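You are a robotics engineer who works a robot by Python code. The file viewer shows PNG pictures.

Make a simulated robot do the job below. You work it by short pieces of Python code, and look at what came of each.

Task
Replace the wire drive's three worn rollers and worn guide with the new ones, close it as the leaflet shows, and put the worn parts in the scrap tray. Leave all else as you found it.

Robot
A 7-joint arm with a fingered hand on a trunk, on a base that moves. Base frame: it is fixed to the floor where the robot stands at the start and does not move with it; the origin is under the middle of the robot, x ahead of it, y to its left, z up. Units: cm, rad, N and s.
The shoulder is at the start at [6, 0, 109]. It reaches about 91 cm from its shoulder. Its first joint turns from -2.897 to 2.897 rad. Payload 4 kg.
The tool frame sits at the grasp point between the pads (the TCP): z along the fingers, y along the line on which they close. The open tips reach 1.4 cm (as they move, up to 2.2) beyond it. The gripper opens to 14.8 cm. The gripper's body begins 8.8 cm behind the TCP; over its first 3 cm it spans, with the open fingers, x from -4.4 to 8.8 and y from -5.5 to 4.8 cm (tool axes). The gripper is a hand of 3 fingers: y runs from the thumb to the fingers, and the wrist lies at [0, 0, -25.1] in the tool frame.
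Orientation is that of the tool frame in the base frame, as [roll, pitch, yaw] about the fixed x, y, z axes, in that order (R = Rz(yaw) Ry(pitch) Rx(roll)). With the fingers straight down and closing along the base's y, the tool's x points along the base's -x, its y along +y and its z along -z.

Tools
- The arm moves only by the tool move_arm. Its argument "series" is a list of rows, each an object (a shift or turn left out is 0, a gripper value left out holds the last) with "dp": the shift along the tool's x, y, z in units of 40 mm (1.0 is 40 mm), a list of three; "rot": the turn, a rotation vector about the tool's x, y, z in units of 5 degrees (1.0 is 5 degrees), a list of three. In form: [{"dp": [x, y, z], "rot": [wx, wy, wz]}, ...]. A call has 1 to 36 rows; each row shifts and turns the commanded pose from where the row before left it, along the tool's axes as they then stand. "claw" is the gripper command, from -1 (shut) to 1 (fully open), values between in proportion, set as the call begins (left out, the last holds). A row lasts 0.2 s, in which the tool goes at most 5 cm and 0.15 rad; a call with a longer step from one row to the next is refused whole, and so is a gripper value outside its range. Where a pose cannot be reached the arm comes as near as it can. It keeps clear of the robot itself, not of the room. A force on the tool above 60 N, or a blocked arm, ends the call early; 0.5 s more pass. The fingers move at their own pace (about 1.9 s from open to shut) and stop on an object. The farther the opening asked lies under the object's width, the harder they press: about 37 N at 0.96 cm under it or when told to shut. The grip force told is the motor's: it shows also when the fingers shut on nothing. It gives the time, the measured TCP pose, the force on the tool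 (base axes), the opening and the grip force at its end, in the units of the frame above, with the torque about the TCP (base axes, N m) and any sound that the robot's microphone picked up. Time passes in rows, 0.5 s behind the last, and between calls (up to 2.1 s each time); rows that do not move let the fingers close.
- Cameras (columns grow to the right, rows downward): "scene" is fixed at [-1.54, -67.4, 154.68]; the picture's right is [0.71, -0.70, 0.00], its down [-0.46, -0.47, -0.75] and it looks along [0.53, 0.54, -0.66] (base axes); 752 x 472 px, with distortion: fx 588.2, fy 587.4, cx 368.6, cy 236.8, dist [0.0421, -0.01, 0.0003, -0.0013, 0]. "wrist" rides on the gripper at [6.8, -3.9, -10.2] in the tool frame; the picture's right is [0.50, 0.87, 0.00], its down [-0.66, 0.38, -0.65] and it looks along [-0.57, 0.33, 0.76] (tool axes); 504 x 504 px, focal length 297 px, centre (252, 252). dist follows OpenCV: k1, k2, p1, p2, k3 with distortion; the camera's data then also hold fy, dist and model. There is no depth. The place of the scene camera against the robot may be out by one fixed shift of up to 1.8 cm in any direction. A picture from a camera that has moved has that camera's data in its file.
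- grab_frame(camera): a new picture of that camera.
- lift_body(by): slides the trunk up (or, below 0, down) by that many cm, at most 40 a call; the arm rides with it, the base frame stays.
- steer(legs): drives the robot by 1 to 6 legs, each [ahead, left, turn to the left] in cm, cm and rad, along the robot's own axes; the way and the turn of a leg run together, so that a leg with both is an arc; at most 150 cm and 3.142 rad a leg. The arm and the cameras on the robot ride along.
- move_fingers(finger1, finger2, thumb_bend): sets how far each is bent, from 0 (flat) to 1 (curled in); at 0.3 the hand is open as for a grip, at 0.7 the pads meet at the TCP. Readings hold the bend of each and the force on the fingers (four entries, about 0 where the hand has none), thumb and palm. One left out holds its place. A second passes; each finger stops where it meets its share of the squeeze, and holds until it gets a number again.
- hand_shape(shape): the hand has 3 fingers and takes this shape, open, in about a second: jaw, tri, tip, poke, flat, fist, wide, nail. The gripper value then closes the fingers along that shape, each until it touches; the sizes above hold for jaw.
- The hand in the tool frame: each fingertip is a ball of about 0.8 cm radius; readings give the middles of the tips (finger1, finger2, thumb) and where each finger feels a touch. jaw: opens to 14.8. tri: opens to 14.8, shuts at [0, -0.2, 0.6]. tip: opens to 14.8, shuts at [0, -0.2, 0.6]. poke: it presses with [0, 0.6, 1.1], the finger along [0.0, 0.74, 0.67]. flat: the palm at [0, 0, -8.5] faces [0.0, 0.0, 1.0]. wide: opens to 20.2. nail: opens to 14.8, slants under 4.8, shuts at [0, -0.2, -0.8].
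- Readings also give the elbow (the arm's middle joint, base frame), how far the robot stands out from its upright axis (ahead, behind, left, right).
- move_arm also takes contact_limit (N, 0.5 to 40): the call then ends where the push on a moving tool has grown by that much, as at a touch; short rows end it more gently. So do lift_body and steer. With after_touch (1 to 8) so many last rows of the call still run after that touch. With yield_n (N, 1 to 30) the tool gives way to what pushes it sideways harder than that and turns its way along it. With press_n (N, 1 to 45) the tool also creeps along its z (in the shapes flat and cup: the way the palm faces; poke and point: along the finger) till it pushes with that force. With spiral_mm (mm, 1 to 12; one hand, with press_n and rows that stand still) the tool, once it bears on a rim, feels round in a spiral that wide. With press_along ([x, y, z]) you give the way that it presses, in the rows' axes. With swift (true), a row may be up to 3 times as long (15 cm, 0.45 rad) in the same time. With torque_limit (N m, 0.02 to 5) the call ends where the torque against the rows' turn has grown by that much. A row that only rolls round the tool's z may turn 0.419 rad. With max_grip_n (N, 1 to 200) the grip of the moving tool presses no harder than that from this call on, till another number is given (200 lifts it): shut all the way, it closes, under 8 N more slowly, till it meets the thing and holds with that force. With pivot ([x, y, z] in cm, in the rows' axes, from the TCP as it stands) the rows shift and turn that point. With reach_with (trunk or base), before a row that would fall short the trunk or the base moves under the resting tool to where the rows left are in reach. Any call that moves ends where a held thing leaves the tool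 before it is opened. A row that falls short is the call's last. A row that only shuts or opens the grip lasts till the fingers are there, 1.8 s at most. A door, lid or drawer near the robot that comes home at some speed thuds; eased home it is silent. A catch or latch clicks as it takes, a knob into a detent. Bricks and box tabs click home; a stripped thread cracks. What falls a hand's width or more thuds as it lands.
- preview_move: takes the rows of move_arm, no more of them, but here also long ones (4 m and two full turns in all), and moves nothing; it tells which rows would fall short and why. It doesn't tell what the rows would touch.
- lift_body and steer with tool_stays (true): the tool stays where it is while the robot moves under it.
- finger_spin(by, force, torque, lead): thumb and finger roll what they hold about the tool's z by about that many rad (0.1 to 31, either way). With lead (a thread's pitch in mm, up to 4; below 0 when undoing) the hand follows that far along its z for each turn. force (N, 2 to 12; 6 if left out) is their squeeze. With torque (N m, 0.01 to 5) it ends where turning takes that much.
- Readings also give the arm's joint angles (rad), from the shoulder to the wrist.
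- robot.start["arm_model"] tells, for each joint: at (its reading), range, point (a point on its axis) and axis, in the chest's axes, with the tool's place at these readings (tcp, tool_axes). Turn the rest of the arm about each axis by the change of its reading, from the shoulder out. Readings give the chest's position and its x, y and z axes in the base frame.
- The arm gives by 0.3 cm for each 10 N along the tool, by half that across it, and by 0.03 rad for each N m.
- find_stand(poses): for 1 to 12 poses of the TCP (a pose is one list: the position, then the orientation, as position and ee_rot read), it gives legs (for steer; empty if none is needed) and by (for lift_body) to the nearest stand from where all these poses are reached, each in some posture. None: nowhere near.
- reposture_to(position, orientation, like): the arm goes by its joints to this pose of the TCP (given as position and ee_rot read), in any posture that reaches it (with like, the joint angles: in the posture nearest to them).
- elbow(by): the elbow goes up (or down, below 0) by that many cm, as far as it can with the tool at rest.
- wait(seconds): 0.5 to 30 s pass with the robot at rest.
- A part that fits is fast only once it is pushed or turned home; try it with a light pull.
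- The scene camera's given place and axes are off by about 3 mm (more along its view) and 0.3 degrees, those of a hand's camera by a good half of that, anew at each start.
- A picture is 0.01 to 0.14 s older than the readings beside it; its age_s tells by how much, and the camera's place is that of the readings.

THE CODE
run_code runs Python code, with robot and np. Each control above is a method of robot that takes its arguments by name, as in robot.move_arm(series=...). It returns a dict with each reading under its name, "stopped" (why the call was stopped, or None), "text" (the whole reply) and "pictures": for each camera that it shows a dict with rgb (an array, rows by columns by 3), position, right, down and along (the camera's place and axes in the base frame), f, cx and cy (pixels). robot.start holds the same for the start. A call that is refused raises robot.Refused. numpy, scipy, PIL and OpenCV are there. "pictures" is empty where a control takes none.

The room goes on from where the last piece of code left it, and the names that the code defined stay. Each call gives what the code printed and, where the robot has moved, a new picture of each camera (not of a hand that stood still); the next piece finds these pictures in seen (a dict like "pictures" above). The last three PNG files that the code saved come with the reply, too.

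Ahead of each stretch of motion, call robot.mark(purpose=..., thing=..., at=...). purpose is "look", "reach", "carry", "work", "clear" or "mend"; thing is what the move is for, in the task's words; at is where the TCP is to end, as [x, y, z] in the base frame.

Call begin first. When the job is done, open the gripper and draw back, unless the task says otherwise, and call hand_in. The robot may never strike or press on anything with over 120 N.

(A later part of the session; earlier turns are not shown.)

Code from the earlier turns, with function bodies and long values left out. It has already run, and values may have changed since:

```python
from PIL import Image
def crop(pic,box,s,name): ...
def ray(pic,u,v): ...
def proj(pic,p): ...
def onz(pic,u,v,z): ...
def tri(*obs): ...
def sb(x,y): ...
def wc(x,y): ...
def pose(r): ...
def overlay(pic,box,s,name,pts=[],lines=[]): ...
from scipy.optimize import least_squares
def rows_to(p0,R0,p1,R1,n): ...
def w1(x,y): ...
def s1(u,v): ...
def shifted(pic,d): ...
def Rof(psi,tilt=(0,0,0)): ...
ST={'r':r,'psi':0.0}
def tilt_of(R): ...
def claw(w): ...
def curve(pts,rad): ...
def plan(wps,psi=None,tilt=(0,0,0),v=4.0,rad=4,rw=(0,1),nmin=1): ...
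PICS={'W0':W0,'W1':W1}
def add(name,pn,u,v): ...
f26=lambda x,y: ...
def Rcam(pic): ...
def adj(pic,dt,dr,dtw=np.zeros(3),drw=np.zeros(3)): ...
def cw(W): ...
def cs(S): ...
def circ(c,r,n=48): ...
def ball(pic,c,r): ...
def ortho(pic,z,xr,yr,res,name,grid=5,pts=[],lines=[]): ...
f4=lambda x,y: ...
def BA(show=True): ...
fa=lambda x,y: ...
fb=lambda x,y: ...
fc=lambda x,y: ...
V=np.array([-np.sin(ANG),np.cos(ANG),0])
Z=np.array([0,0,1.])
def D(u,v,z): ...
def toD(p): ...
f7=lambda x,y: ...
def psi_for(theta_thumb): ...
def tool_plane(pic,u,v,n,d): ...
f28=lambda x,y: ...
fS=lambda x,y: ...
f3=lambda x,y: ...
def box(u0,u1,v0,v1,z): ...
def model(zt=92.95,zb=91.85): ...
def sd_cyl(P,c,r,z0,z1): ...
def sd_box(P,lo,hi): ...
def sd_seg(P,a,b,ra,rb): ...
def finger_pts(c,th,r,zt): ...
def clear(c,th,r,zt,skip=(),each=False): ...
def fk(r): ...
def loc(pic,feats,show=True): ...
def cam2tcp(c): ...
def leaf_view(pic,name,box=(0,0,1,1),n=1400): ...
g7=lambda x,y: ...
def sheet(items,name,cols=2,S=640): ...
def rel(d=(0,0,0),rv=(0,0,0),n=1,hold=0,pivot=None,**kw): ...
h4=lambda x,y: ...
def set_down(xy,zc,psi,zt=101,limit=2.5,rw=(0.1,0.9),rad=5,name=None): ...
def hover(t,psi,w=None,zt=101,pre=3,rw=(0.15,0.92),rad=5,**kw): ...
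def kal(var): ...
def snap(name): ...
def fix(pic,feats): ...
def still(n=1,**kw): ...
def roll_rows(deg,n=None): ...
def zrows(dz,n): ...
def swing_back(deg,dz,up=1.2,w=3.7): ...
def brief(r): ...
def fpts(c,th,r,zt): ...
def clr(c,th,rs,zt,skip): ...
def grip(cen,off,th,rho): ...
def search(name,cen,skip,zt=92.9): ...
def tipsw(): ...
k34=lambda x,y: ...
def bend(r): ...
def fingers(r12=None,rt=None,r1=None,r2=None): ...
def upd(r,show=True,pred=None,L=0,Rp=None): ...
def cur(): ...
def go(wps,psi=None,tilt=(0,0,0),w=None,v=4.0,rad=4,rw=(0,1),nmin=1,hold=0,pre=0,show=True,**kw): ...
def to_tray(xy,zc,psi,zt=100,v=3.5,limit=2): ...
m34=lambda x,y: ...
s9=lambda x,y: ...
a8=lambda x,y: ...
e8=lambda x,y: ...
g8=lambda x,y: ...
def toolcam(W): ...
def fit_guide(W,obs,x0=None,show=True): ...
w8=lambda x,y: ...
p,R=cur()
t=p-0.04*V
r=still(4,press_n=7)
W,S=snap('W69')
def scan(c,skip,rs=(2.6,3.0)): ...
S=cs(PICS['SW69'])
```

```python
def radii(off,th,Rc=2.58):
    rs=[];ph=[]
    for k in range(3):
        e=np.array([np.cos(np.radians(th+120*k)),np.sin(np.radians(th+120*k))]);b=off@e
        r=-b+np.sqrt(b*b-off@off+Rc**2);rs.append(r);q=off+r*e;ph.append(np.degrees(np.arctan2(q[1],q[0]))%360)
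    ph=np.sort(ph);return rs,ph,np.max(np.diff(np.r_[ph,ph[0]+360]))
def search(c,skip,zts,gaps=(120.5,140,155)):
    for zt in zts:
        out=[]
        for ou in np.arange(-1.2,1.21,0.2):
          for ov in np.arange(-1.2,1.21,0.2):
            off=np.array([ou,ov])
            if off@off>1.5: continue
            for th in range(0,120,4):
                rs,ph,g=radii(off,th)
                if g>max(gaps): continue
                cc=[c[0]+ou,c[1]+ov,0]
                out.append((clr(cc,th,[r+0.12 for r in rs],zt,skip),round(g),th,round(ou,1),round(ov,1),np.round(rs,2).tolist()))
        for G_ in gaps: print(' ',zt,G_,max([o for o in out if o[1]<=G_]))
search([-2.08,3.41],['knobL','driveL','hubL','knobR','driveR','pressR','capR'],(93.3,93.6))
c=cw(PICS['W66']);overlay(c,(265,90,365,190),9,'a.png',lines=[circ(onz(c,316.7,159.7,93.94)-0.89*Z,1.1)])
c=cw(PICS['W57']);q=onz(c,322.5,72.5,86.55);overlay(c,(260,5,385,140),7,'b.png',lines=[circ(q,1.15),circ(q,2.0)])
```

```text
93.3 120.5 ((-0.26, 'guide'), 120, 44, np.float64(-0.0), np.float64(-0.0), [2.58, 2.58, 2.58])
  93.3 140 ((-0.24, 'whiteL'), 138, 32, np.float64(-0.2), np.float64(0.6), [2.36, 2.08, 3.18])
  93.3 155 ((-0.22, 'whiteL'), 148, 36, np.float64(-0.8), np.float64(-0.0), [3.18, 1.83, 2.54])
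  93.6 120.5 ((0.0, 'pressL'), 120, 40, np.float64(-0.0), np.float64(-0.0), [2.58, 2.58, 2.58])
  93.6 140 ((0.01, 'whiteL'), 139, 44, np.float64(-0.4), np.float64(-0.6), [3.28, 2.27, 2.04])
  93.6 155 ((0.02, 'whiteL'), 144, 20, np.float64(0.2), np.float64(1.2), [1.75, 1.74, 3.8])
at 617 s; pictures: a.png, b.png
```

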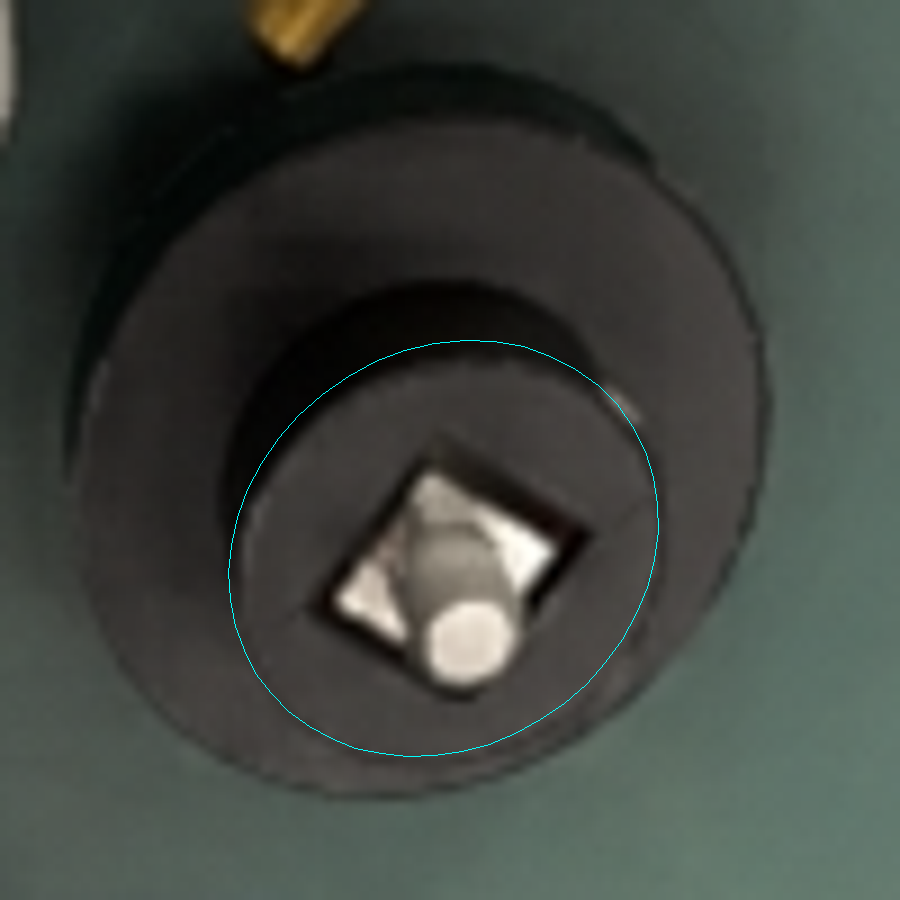

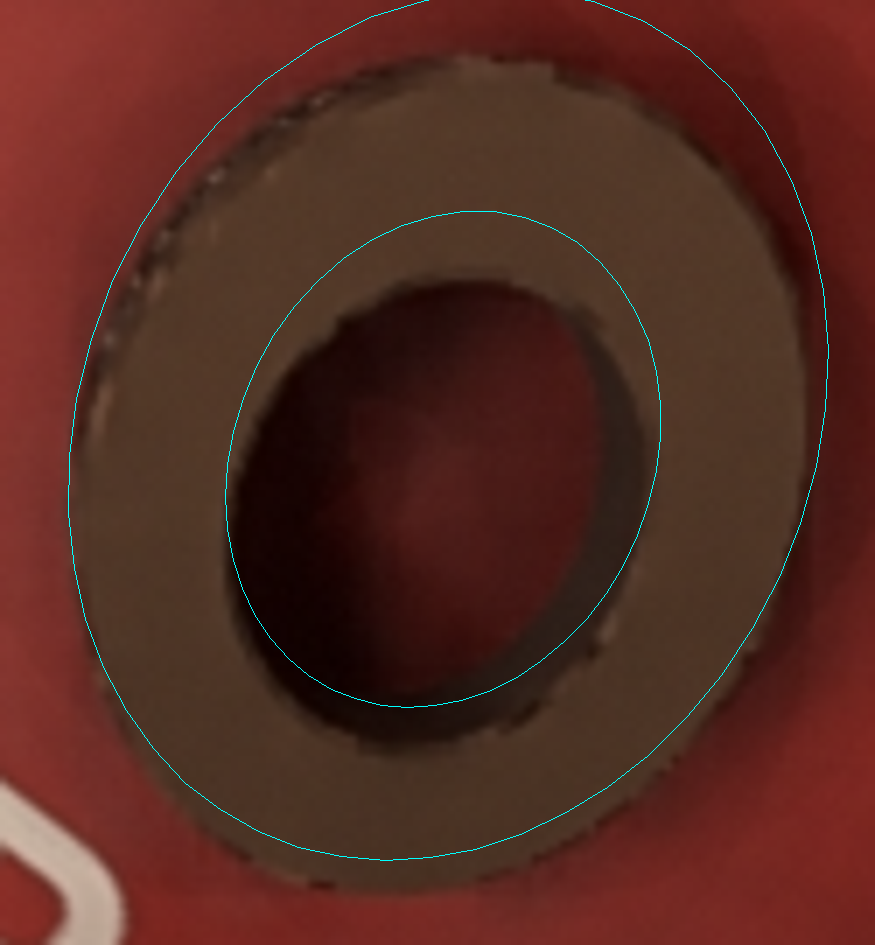

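```python
robot.mark(purpose='clear',thing='new guide',at=D(-0.75,0,97.5).tolist())
r=fingers(1.3,2.75)
p,R=cur();r=go([[p[0],p[1],97.3]],v=1.6,psi=273.1)
W,S=snap('W70');crop(W,(130,60,380,310),4,'a.png')
B1=np.array([74.4,-1.25,86.1]);t=B1+3.0*Z
robot.mark(purpose='reach',thing='new drive roller',at=t.tolist())
r=hover(t,233,w=5.3,zt=100,pre=0,rad=4)
W,S=snap('W71');overlay(cw(W),(130,120,380,320),4,'b.png',lines=[circ(B1,2.0),circ(B1,1.12)])
```

```text
t 618.2 p [53.33, -19.69, 93.38] psi 273.3 tilt [-0.1  0. ] F [-2.7, -0.6, 2.8] M [0.0, -0.02, 0.02] w 2.34 gf 2.2 ff [2.1, 2.2, 0.1, 0.0, 0.1, 0.0] 
  tips [[0.94, 0.55, 0.65], [-0.97, 0.73, 0.63], [-0.04, -3.14, 0.76]] bend [0.68, 0.68, 0.59] J [0.89, 0.312, 0.546, 2.138, -0.237, 0.749, 3.009] stop None ['mean force: [-0.35, -0.13, 2.48]', 'touch: [[3.17, 1.22, -0.51], [-3.23, 1.26, -0.47], -]']
t 619.2 p [53.51, -19.72, 94.48] psi 273.3 tilt [-0.1  0. ] F [-0.4, 0.1, 0.7] M [-0.02, -0.05, 0.0] w 2.34 gf 0.0 ff [0.1, 0.0, 0.1, 0.0, 0.0, 0.0] 
  tips [[1.08, 0.77, 0.64], [-1.13, 0.78, 0.61], [0.02, -2.91, 0.64]] bend [0.67, 0.67, 0.59] J [0.841, 0.284, 0.49, 2.126, -0.19, 0.773, 2.967] stop stopped in row 3: the held thing left the tool; the commanded pose is now the measured one ["joints allow a turn about the tool's z of: [0.0, -6.283]", 'stopped in row 3: the held thing left the tool; the commanded pose is now the measured one']
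  in drive [-0.83 -0.03 94.46]
t 622.0 p [74.61, -1.2, 89.0] psi 233.3 tilt [0.2 0.1] F [0.7, 0.9, -0.1] M [0.0, 0.0, -0.05] w 5.29 gf 0.1 ff [0.0, 0.0, 0.1, 0.0, 0.0, 0.1] 
  tips [[3.07, 1.74, 0.62], [-2.97, 1.67, 0.61], [0.09, -3.38, 0.62]] bend [0.56, 0.56, 0.56] J [0.183, 0.831, 0.407, 1.391, -0.353, 0.991, 2.8] stop None ["joints allow a turn about the tool's z of: [1.047, -6.283]"]
  in drive [19.22 19.61 89.01]
at 622 s; pictures: scene, wrist, a.png, b.png
```

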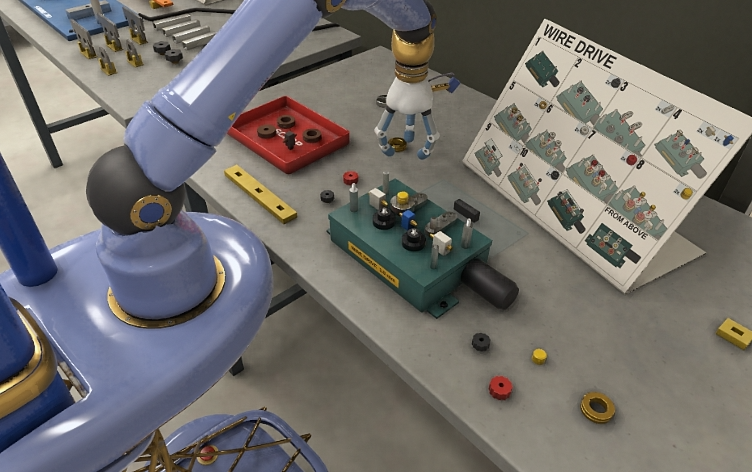

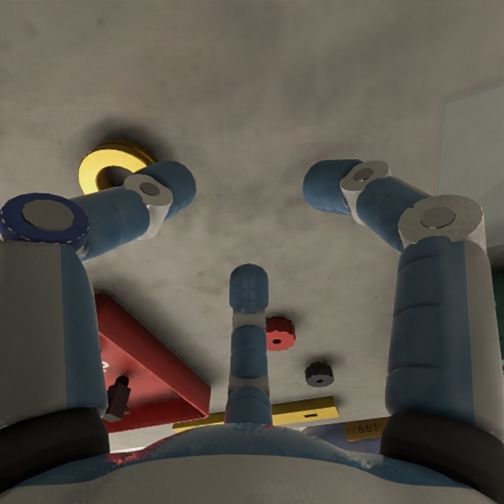

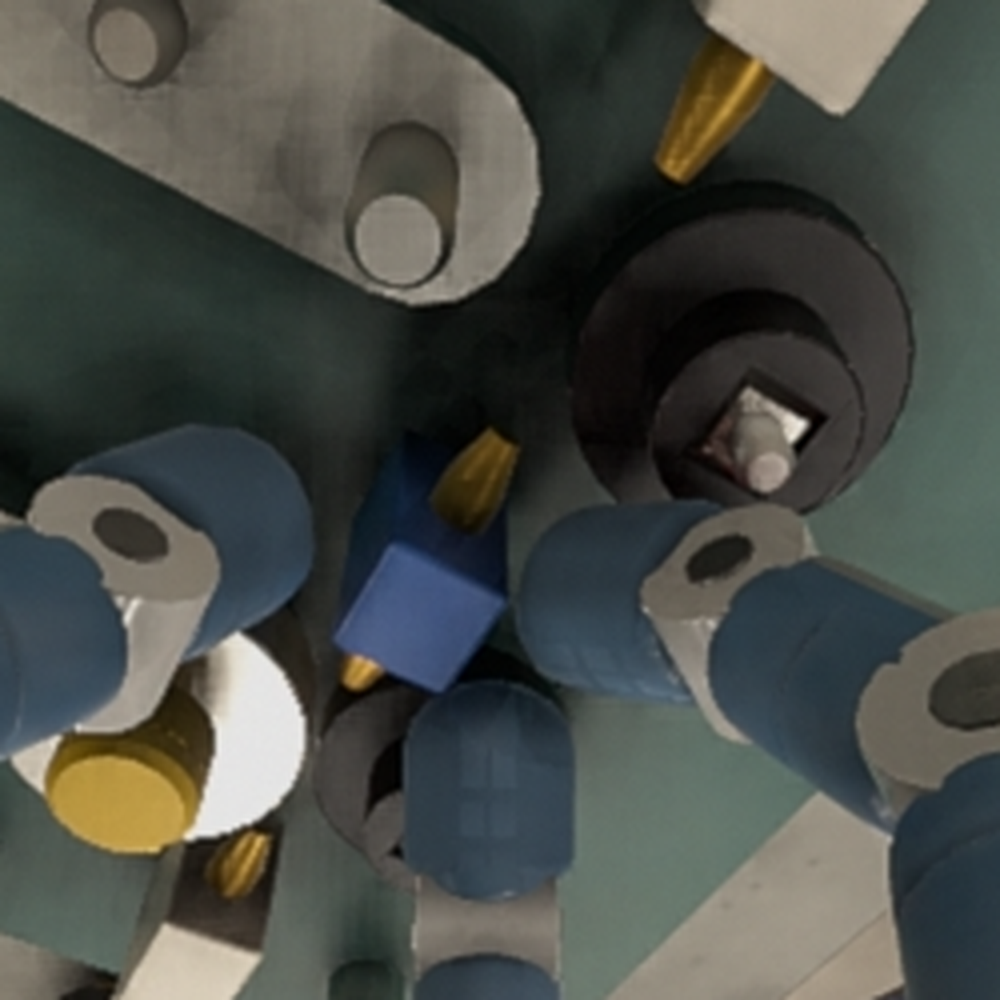

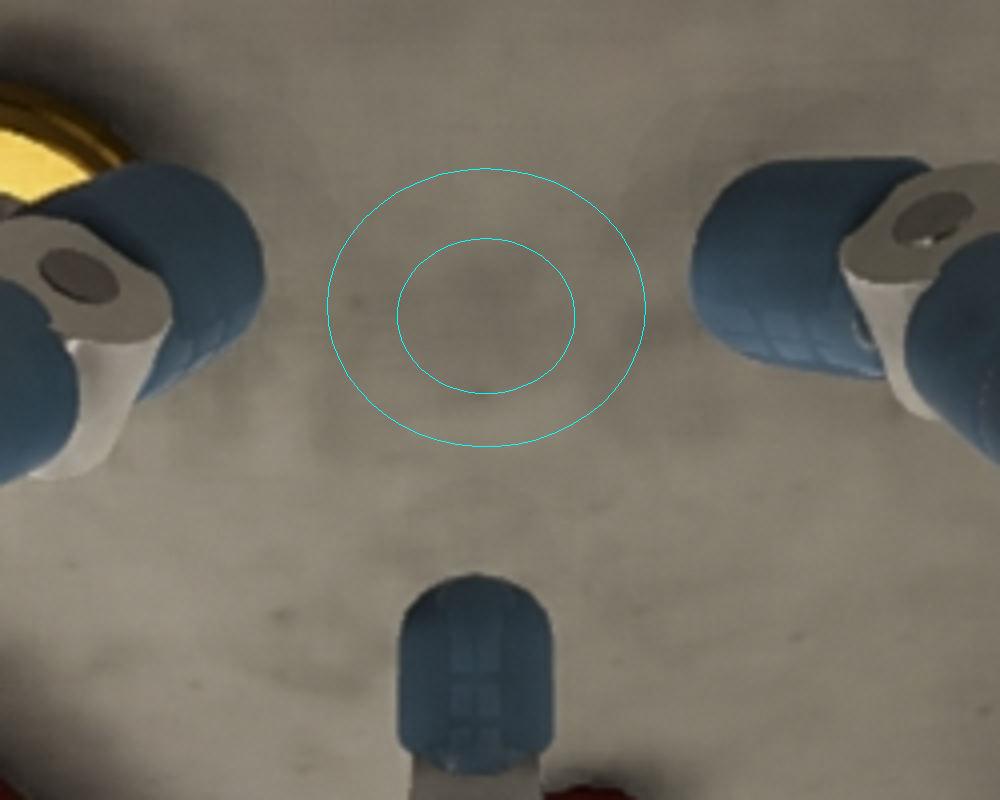

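```python
ims=[Image.fromarray(PICS[n]['rgb']).crop((350,85,470,205)).resize((480,480),Image.LANCZOS) for n in ('SW61','SW65','SW66','SW69','SW70','SW71')]
sh=Image.new('RGB',(1440,960))
for i,im in enumerate(ims): sh.paste(im,(480*(i%3),480*(i//3)))
sh.save('a.png')
W=PICS['W71'];print(onz(cw(W),117,176,86.1),onz(cs(PICS['SW61']),405,158,86.1),onz(cs(PICS['SW71']),398,143,86.1))
crop(W,(0,0,504,504),2,'b.png');crop(PICS['SW71'],(320,160,520,320),5,'c.png');print(ST['r']['text'])
```

```text
[78.09260103  4.12501768 86.1       ] [73.94811987 -1.34400983 86.1       ] [76.99514753  3.4669618  86.1       ]
t: 622.0
position: [74.61, -1.2, 89.0]
ee_rot: [-3.14, 0.004, -0.93]
force: [0.7, 0.9, -0.1]
moment: [0.0, 0.0, -0.05]
gripper_width: 5.29
finger_force: 0.1
shape: tip
bend: [0.56, 0.56, 0.56]
finger forces: [0.0, 0.0, 0.1, 0.0, 0.0, 0.1]
fingertips: [[3.07, 1.74, 0.62], [-2.97, 1.67, 0.61], [0.09, -3.38, 0.62]]
joint angles: [0.183, 0.831, 0.407, 1.391, -0.353, 0.991, 2.8]
elbow: [46.5, -8.52, 129.2]
joints allow a turn about the tool's z of: [1.047, -6.283]
trunk travel left (down, up): [-52.2, 6.8]
robot x, y, heading: [13.22, -5.03, -0.003]
stands out: [71.1, 32.2, 31.1, 31.1]
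chest position: [13.55, -5.09, 108.75]
chest axes: [[1.0, 0.0, -0.0002], [0.0, 1.0, -0.0002], [0.0002, 0.0002, 1.0]]
at 622 s; pictures: a.png, b.png, c.png
```

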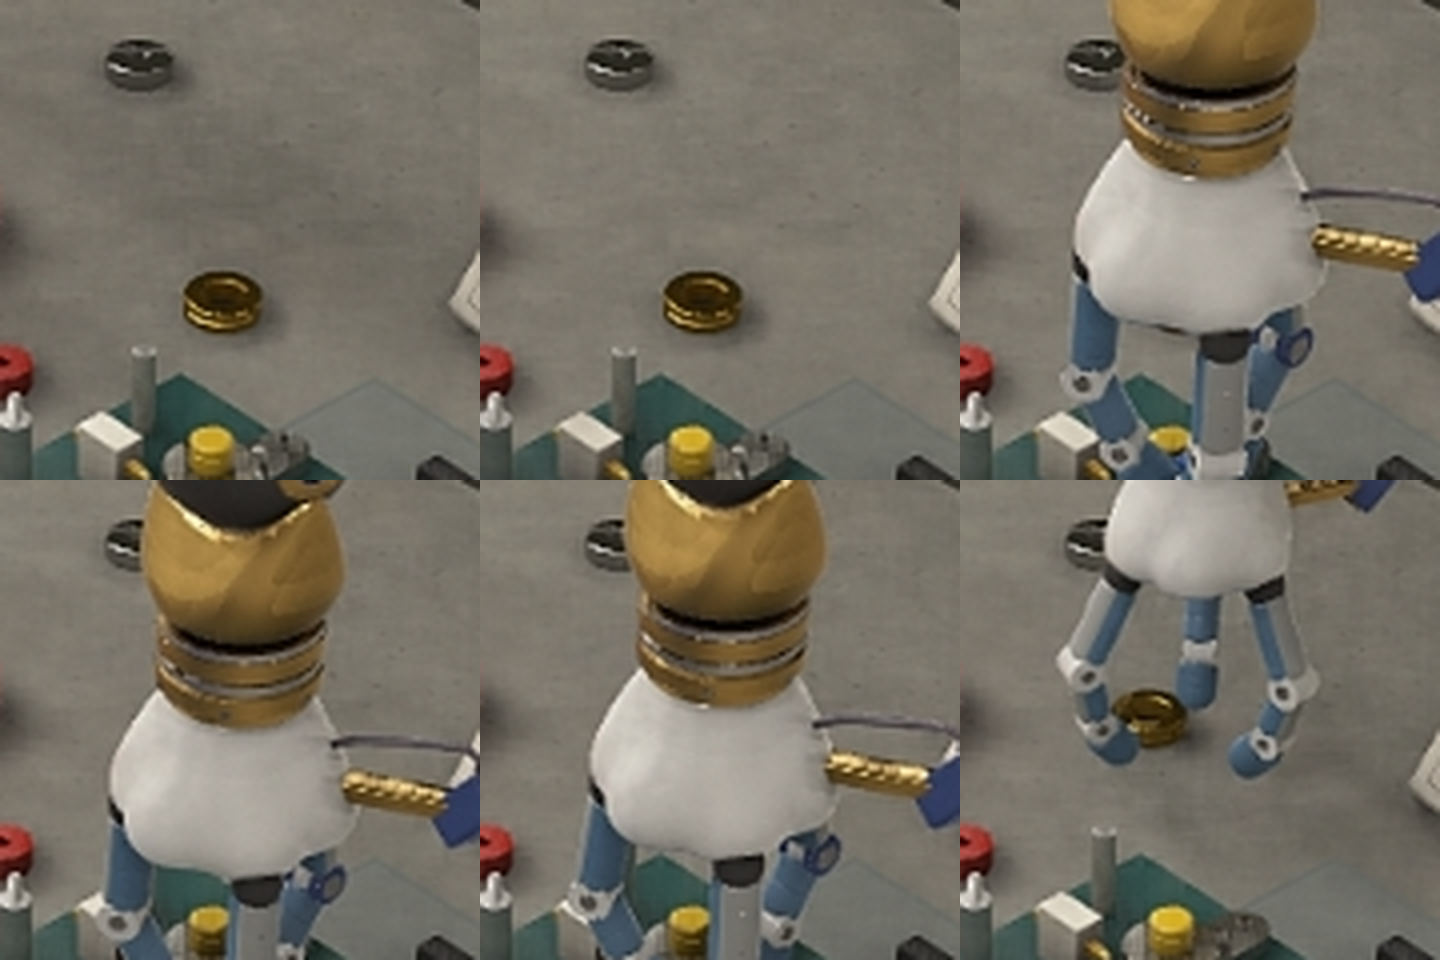

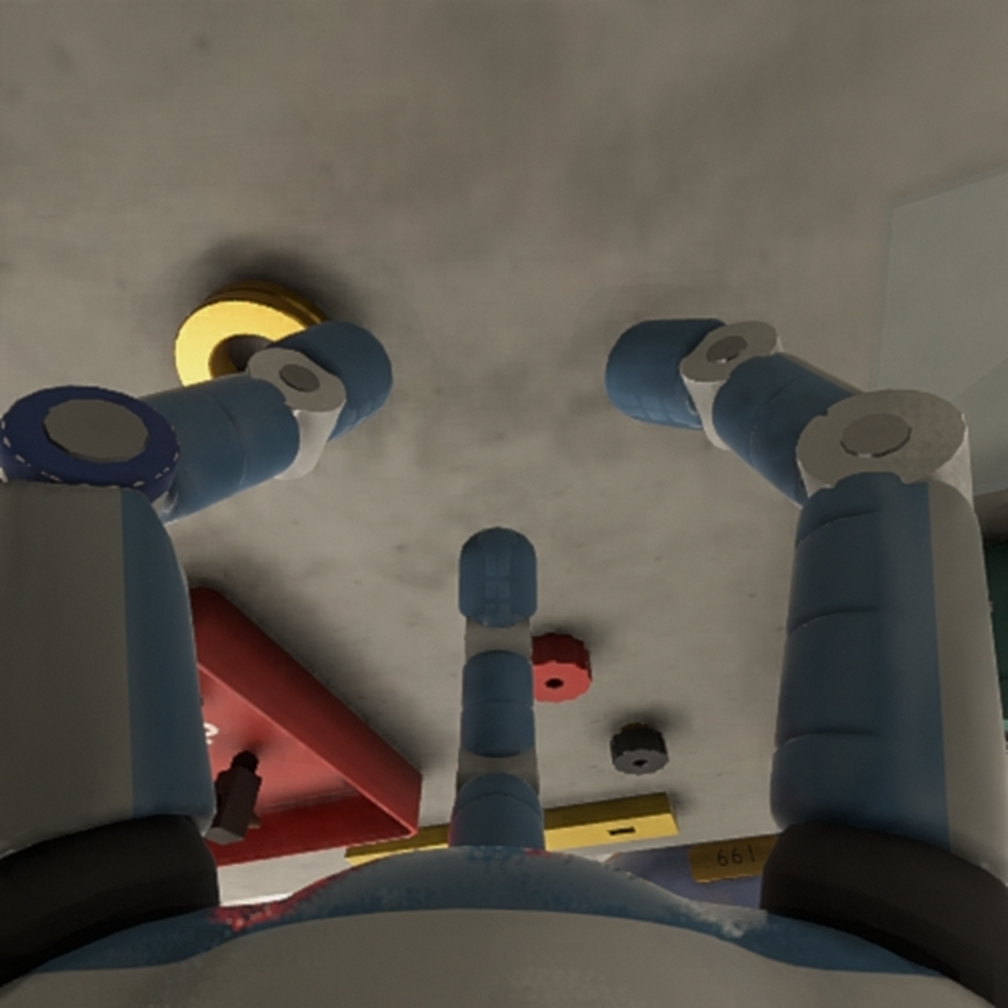

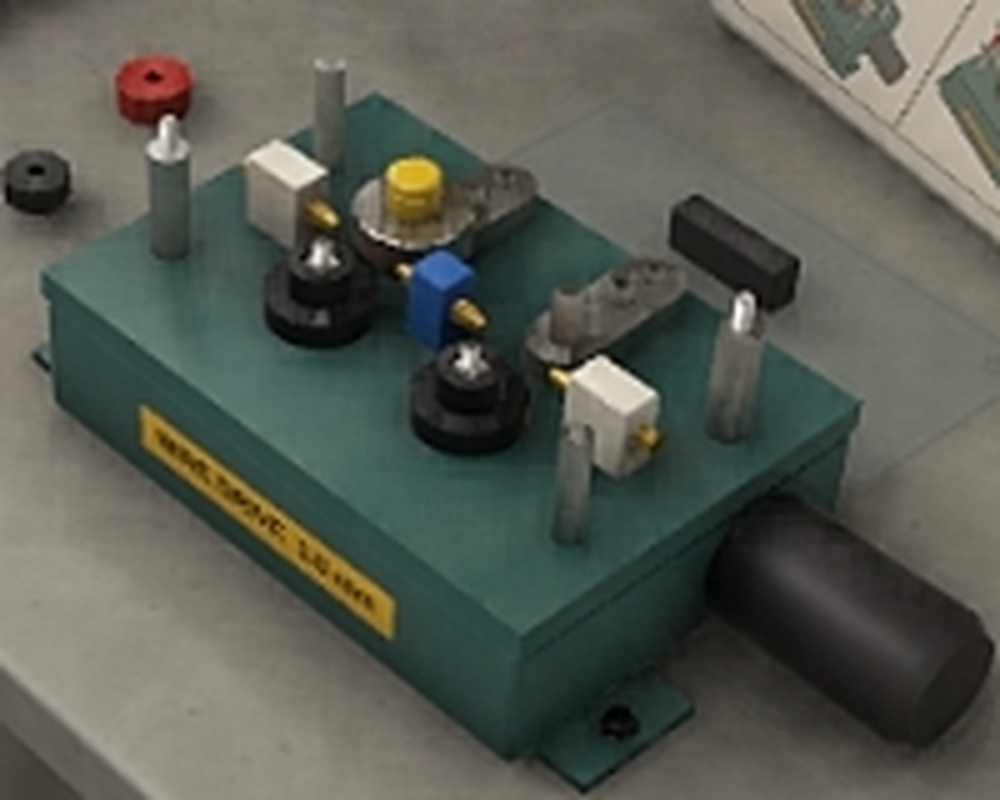

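```python
W,S=snap('W72');c=cw(W)
def fitcirc(c,pts,z,r=None):
    P_=np.array([onz(c,*p,z)[:2] for p in pts])
    f=lambda x:np.linalg.norm(P_-x[:2],axis=1)-(x[2] if r is None else r)
    o=least_squares(f,np.r_[P_.mean(0),2]);return np.r_[o.x[:2],z],round(float(o.x[2]),2),o.fun.round(2)
crop(W,(70,125,190,225),8,'a.png');crop(S,(375,120,425,170),18,'b.png')
print(np.abs(W['rgb'].astype(int)-PICS['W71']['rgb']).mean())
```

```text
3.3162359851347945
at 622 s; pictures: a.png, b.png
```

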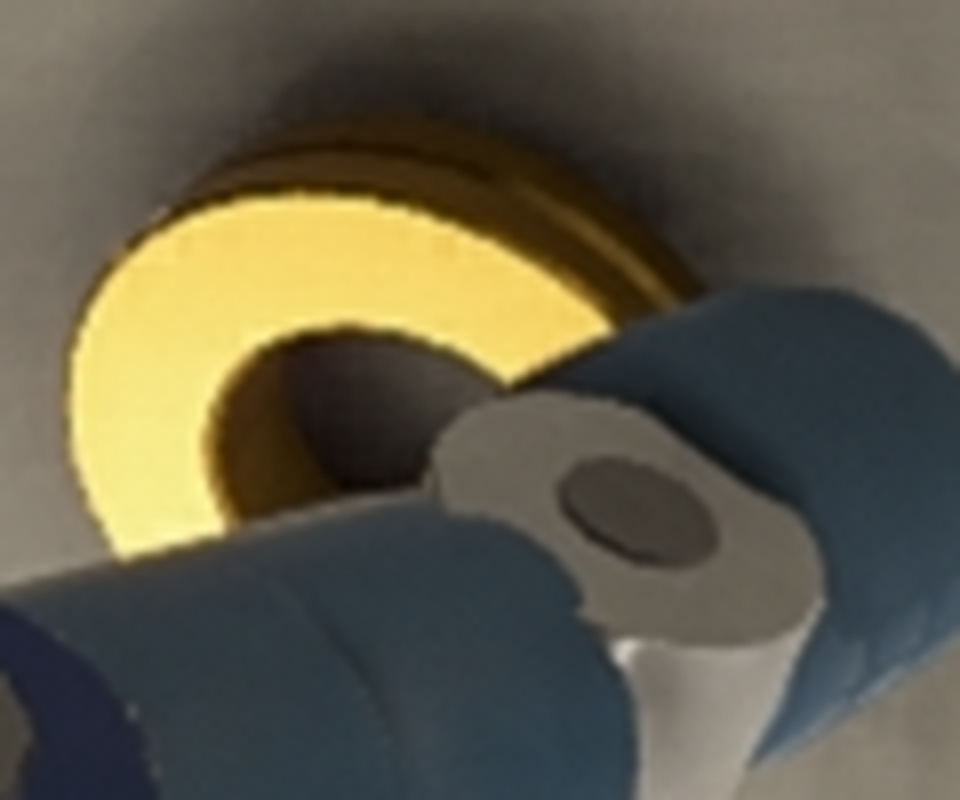

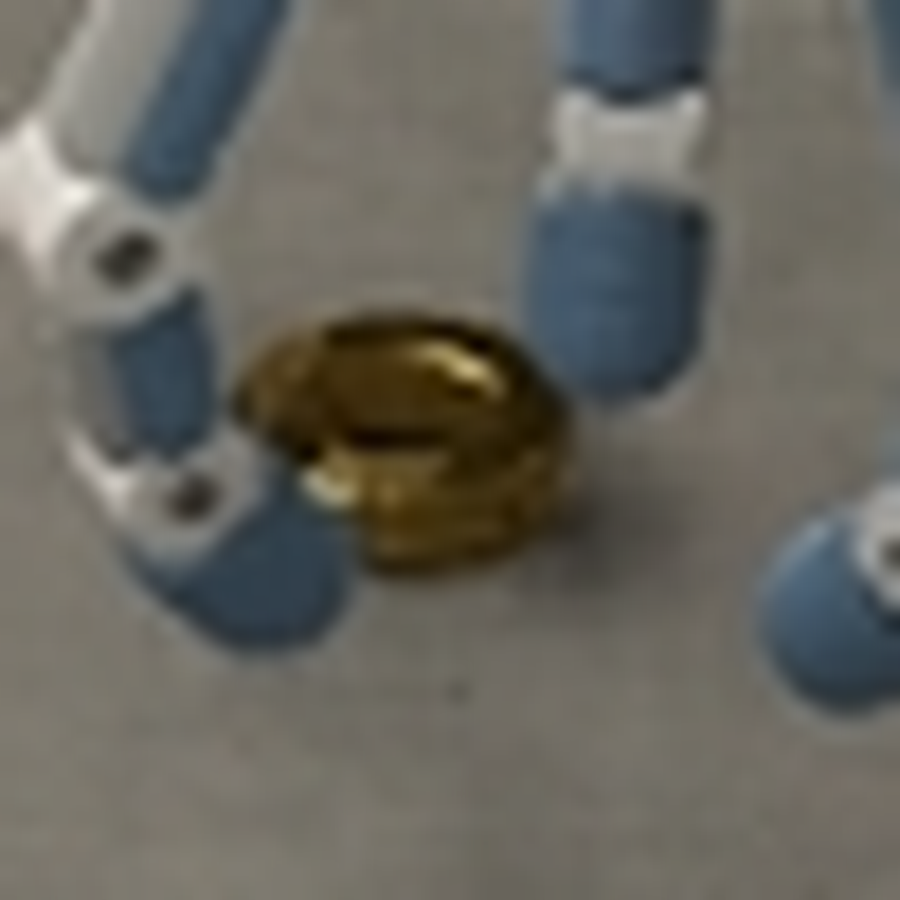

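```python
k8=lambda x,y:(70+x/8-0.5,125+y/8-0.5)
outer=[k8(*p) for p in [(110,555),(68,410),(110,272),(200,207),(310,192),(420,210),(530,262),(615,325)]]
inner=[k8(*p) for p in [(228,525),(205,445),(240,362),(340,326),(430,340),(505,383)]]
print(fitcirc(c,outer,86.1));print(fitcirc(c,inner,86.1))
B1=fitcirc(c,outer,86.1)[0];print(onz(cs(S),375+400/18-.5,120+402/18-.5,86.1),cam2tcp(c)[0],ST['c'])
t=B1+0.47*Z
rows,_=plan([[t[0],t[1],89.0],t],psi=225,v=1.5,rad=1.5);print(robot.preview_move(series=rows)['text'])
```

```text
(array([77.51216027,  4.38093188, 86.1       ]), 1.96, array([ 0.02, -0.02, -0.01,  0.01,  0.01,  0.01, -0.01, -0.  ]))
(array([77.54550615,  4.37250364, 86.1       ]), 1.14, array([-0.  ,  0.  ,  0.  , -0.01,  0.01, -0.  ]))
[77.13196307  3.96292017 86.1       ] [74.51352432 -1.20207896 88.98540176] [74.51966769 -1.20501225 89.02374708]
every row is in reach
fingertips at the last pose, as now bent (base frame): [[78.3, 1.0, 86.0], [74.1, 5.2, 86.0], [79.8, 6.7, 86.0]]
at 622 s; pictures: scene, wrist
```

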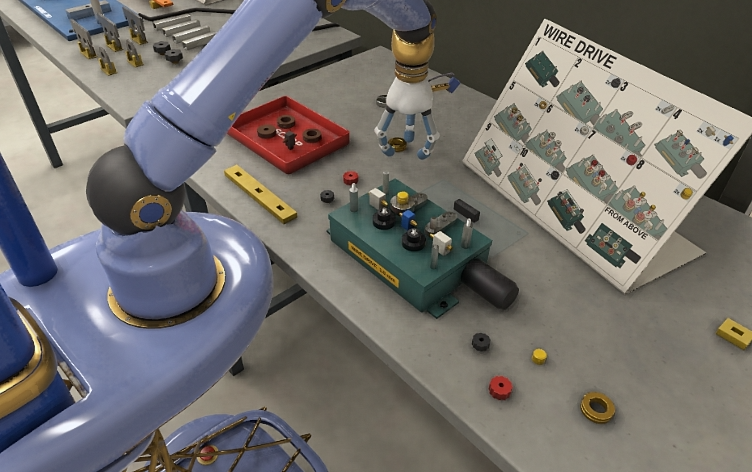

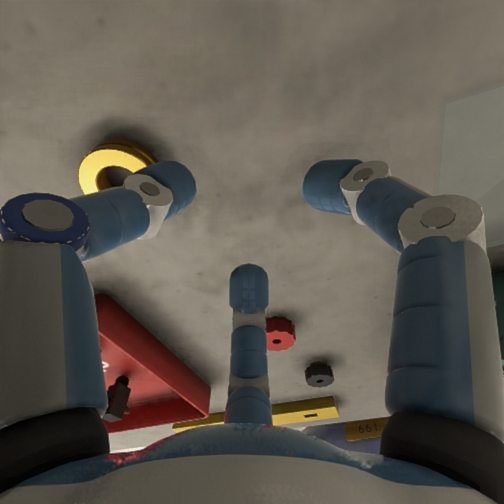

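```python
robot.mark(purpose='reach',thing='new drive roller',at=(B1+0.47*Z).tolist())
r=go([[B1[0],B1[1],89.0],[B1[0],B1[1],88.0]],psi=228,v=2.2,rad=0.9)
W,S=snap('W73');overlay(cw(W),(130,120,380,320),4,'b.png',lines=[circ(B1,1.97),circ(B1,1.14)]);print(cam2tcp(cw(W))[0])
```

```text
t 623.5 p [77.31, 4.34, 87.99] psi 228.0 tilt [-0.1 -0.1] F [0.1, 0.8, 0.5] M [0.0, 0.0, 0.01] w 5.29 gf 0.0 ff [0.0, 0.0, 0.0, 0.0, 0.0, 0.0] 
  tips [[3.07, 1.74, 0.62], [-2.97, 1.67, 0.61], [0.09, -3.38, 0.62]] bend [0.56, 0.56, 0.56] J [0.054, 0.948, 0.398, 1.192, -0.368, 1.068, 2.779] stop None ["joints allow a turn about the tool's z of: [0.873, -6.109]"]
  in drive [21.69 25.27 87.99]
[77.35302355  4.33421234 88.00449296]
at 623 s; pictures: scene, wrist, b.png
```

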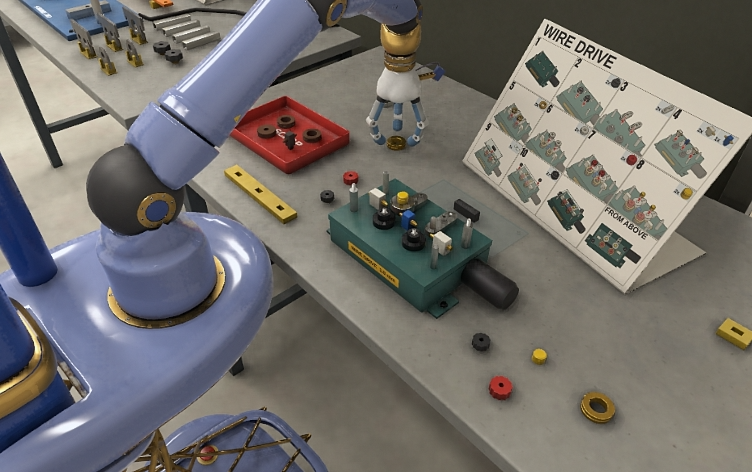

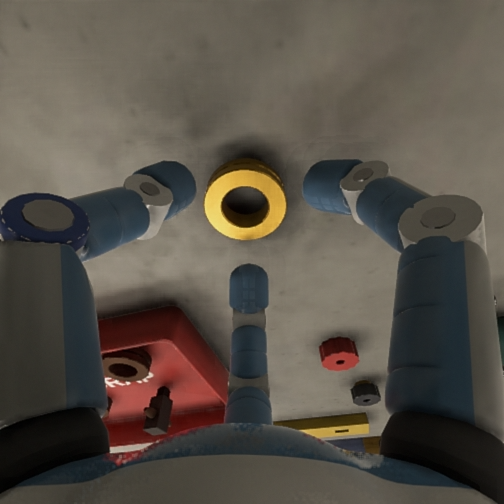

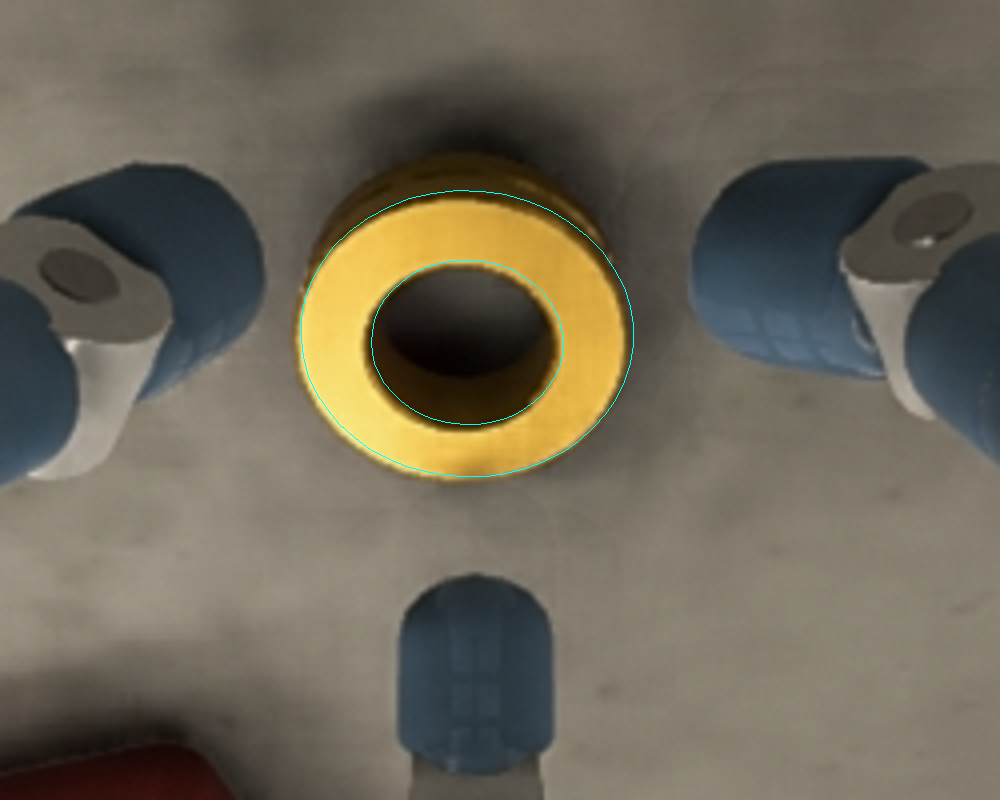

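```python
B1=np.array([77.47,4.45,86.1])
r=go([B1+0.47*Z],psi=228,v=0.5,contact_limit=3)
if not r['stopped']: r=still(4,claw=claw(2.8),max_grip_n=12)
W,S=snap('W74');overlay(cw(W),(130,120,380,320),4,'b.png',lines=[circ(B1,1.97),circ(B1,1.14)]);print(cam2tcp(cw(W))[0])
```

```text
t 624.6 p [77.37, 4.29, 86.56] psi 228.1 tilt [-0.  -0.2] F [-0.5, -0.6, 0.3] M [0.04, 0.02, 0.04] w 5.29 gf 0.0 ff [0.0, 0.0, 0.1, 0.1, 0.1, 0.0] 
  tips [[3.07, 1.74, 0.62], [-2.97, 1.67, 0.61], [0.09, -3.38, 0.62]] bend [0.56, 0.56, 0.56] J [0.049, 0.969, 0.387, 1.197, -0.37, 1.04, 2.78] stop None ["joints allow a turn about the tool's z of: [0.873, -6.109]"]
  in drive [21.74 25.24 86.55]
t 626.2 p [77.37, 4.29, 86.56] psi 228.1 tilt [-0.  -0.2] F [-0.1, -0.5, 0.0] M [-0.03, -0.02, 0.01] w 3.51 gf 11.9 ff [10.3, 10.0, 0.0, 0.1, 10.0, 0.0] 
  tips [[2.21, 1.16, 0.61], [-2.1, 1.3, 0.48], [-0.04, -2.36, 0.61]] bend [0.61, 0.61, 0.61] J [0.049, 0.969, 0.387, 1.197, -0.37, 1.04, 2.78] stop None ['mean force: [0.09, 0.27, 0.23]', 'touch: [[1.7, 0.83, 0.49], [-1.79, 1.13, 0.54], [-0.06, -1.8, 0.62]]', "joints allow a turn about the tool's z of: [0.873, -6.109]"]
[77.47415155  4.40801173 86.63487317]
at 626 s; pictures: scene, wrist, b.png
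```

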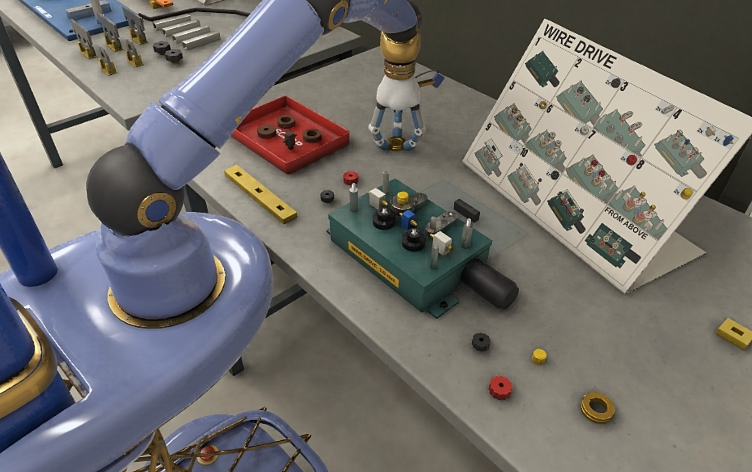

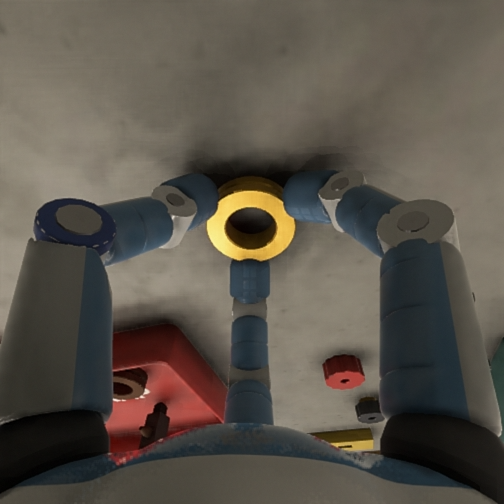

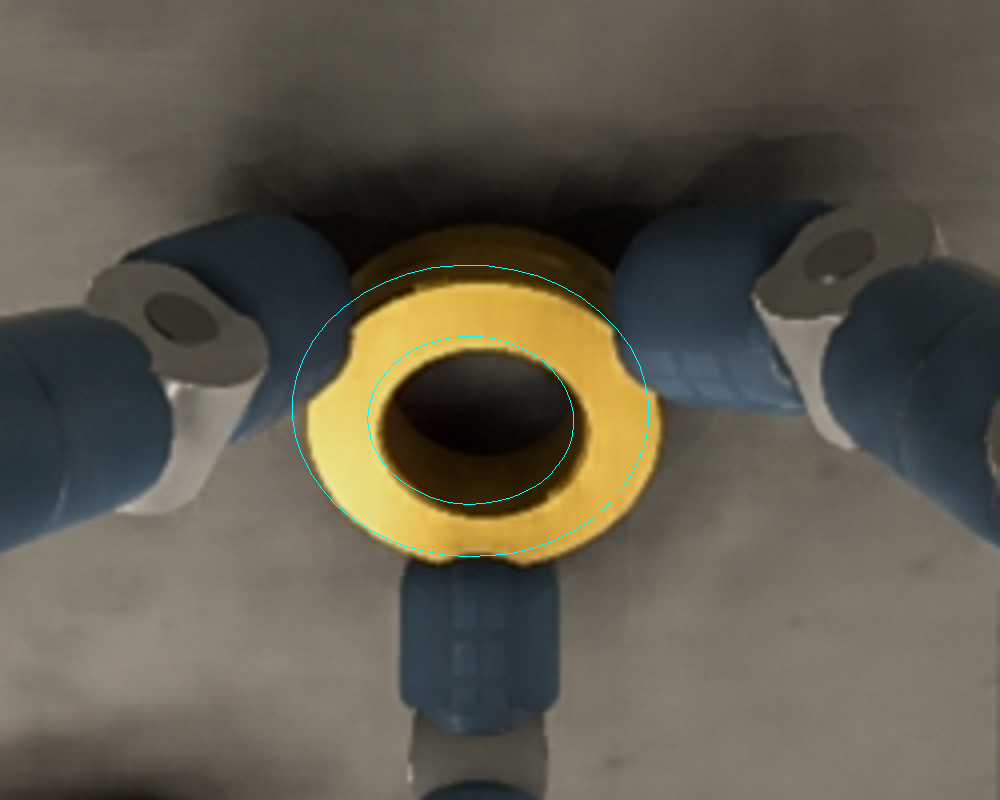

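```python
t=D(-2.08,3.41,96.2)
robot.mark(purpose='carry',thing='new drive roller',at=D(-2.08,3.41,94.2).tolist())
r=hover(t,233,zt=100.5,pre=0,rad=4,v=3.5)
W,S=snap('W75');crop(W,(0,0,504,504),2,'a.png');crop(W,(190,160,310,280),8,'b.png')
```

```text
t 629.9 p [52.47, -16.15, 96.24] psi 233.0 tilt [-0.1  0.2] F [0.0, 0.6, -0.6] M [0.04, -0.04, -0.01] w 3.48 gf 11.2 ff [10.2, 10.2, 0.0, 0.1, 10.5, 0.0] 
  tips [[2.09, 1.26, 0.53], [-2.35, 1.36, 0.5], [-0.04, -2.36, 0.61]] bend [0.61, 0.61, 0.61] J [0.661, 0.176, 0.363, 2.18, -0.089, 0.803, 2.255] stop None ['touch: [[1.67, 0.9, 0.48], [-1.7, 1.09, 0.5], [-0.11, -1.72, 0.66]]', "joints allow a turn about the tool's z of: [0.698, -6.283]"]
  in drive [-2.03  3.47 96.18]
at 630 s; pictures: scene, wrist, a.png, b.png
```

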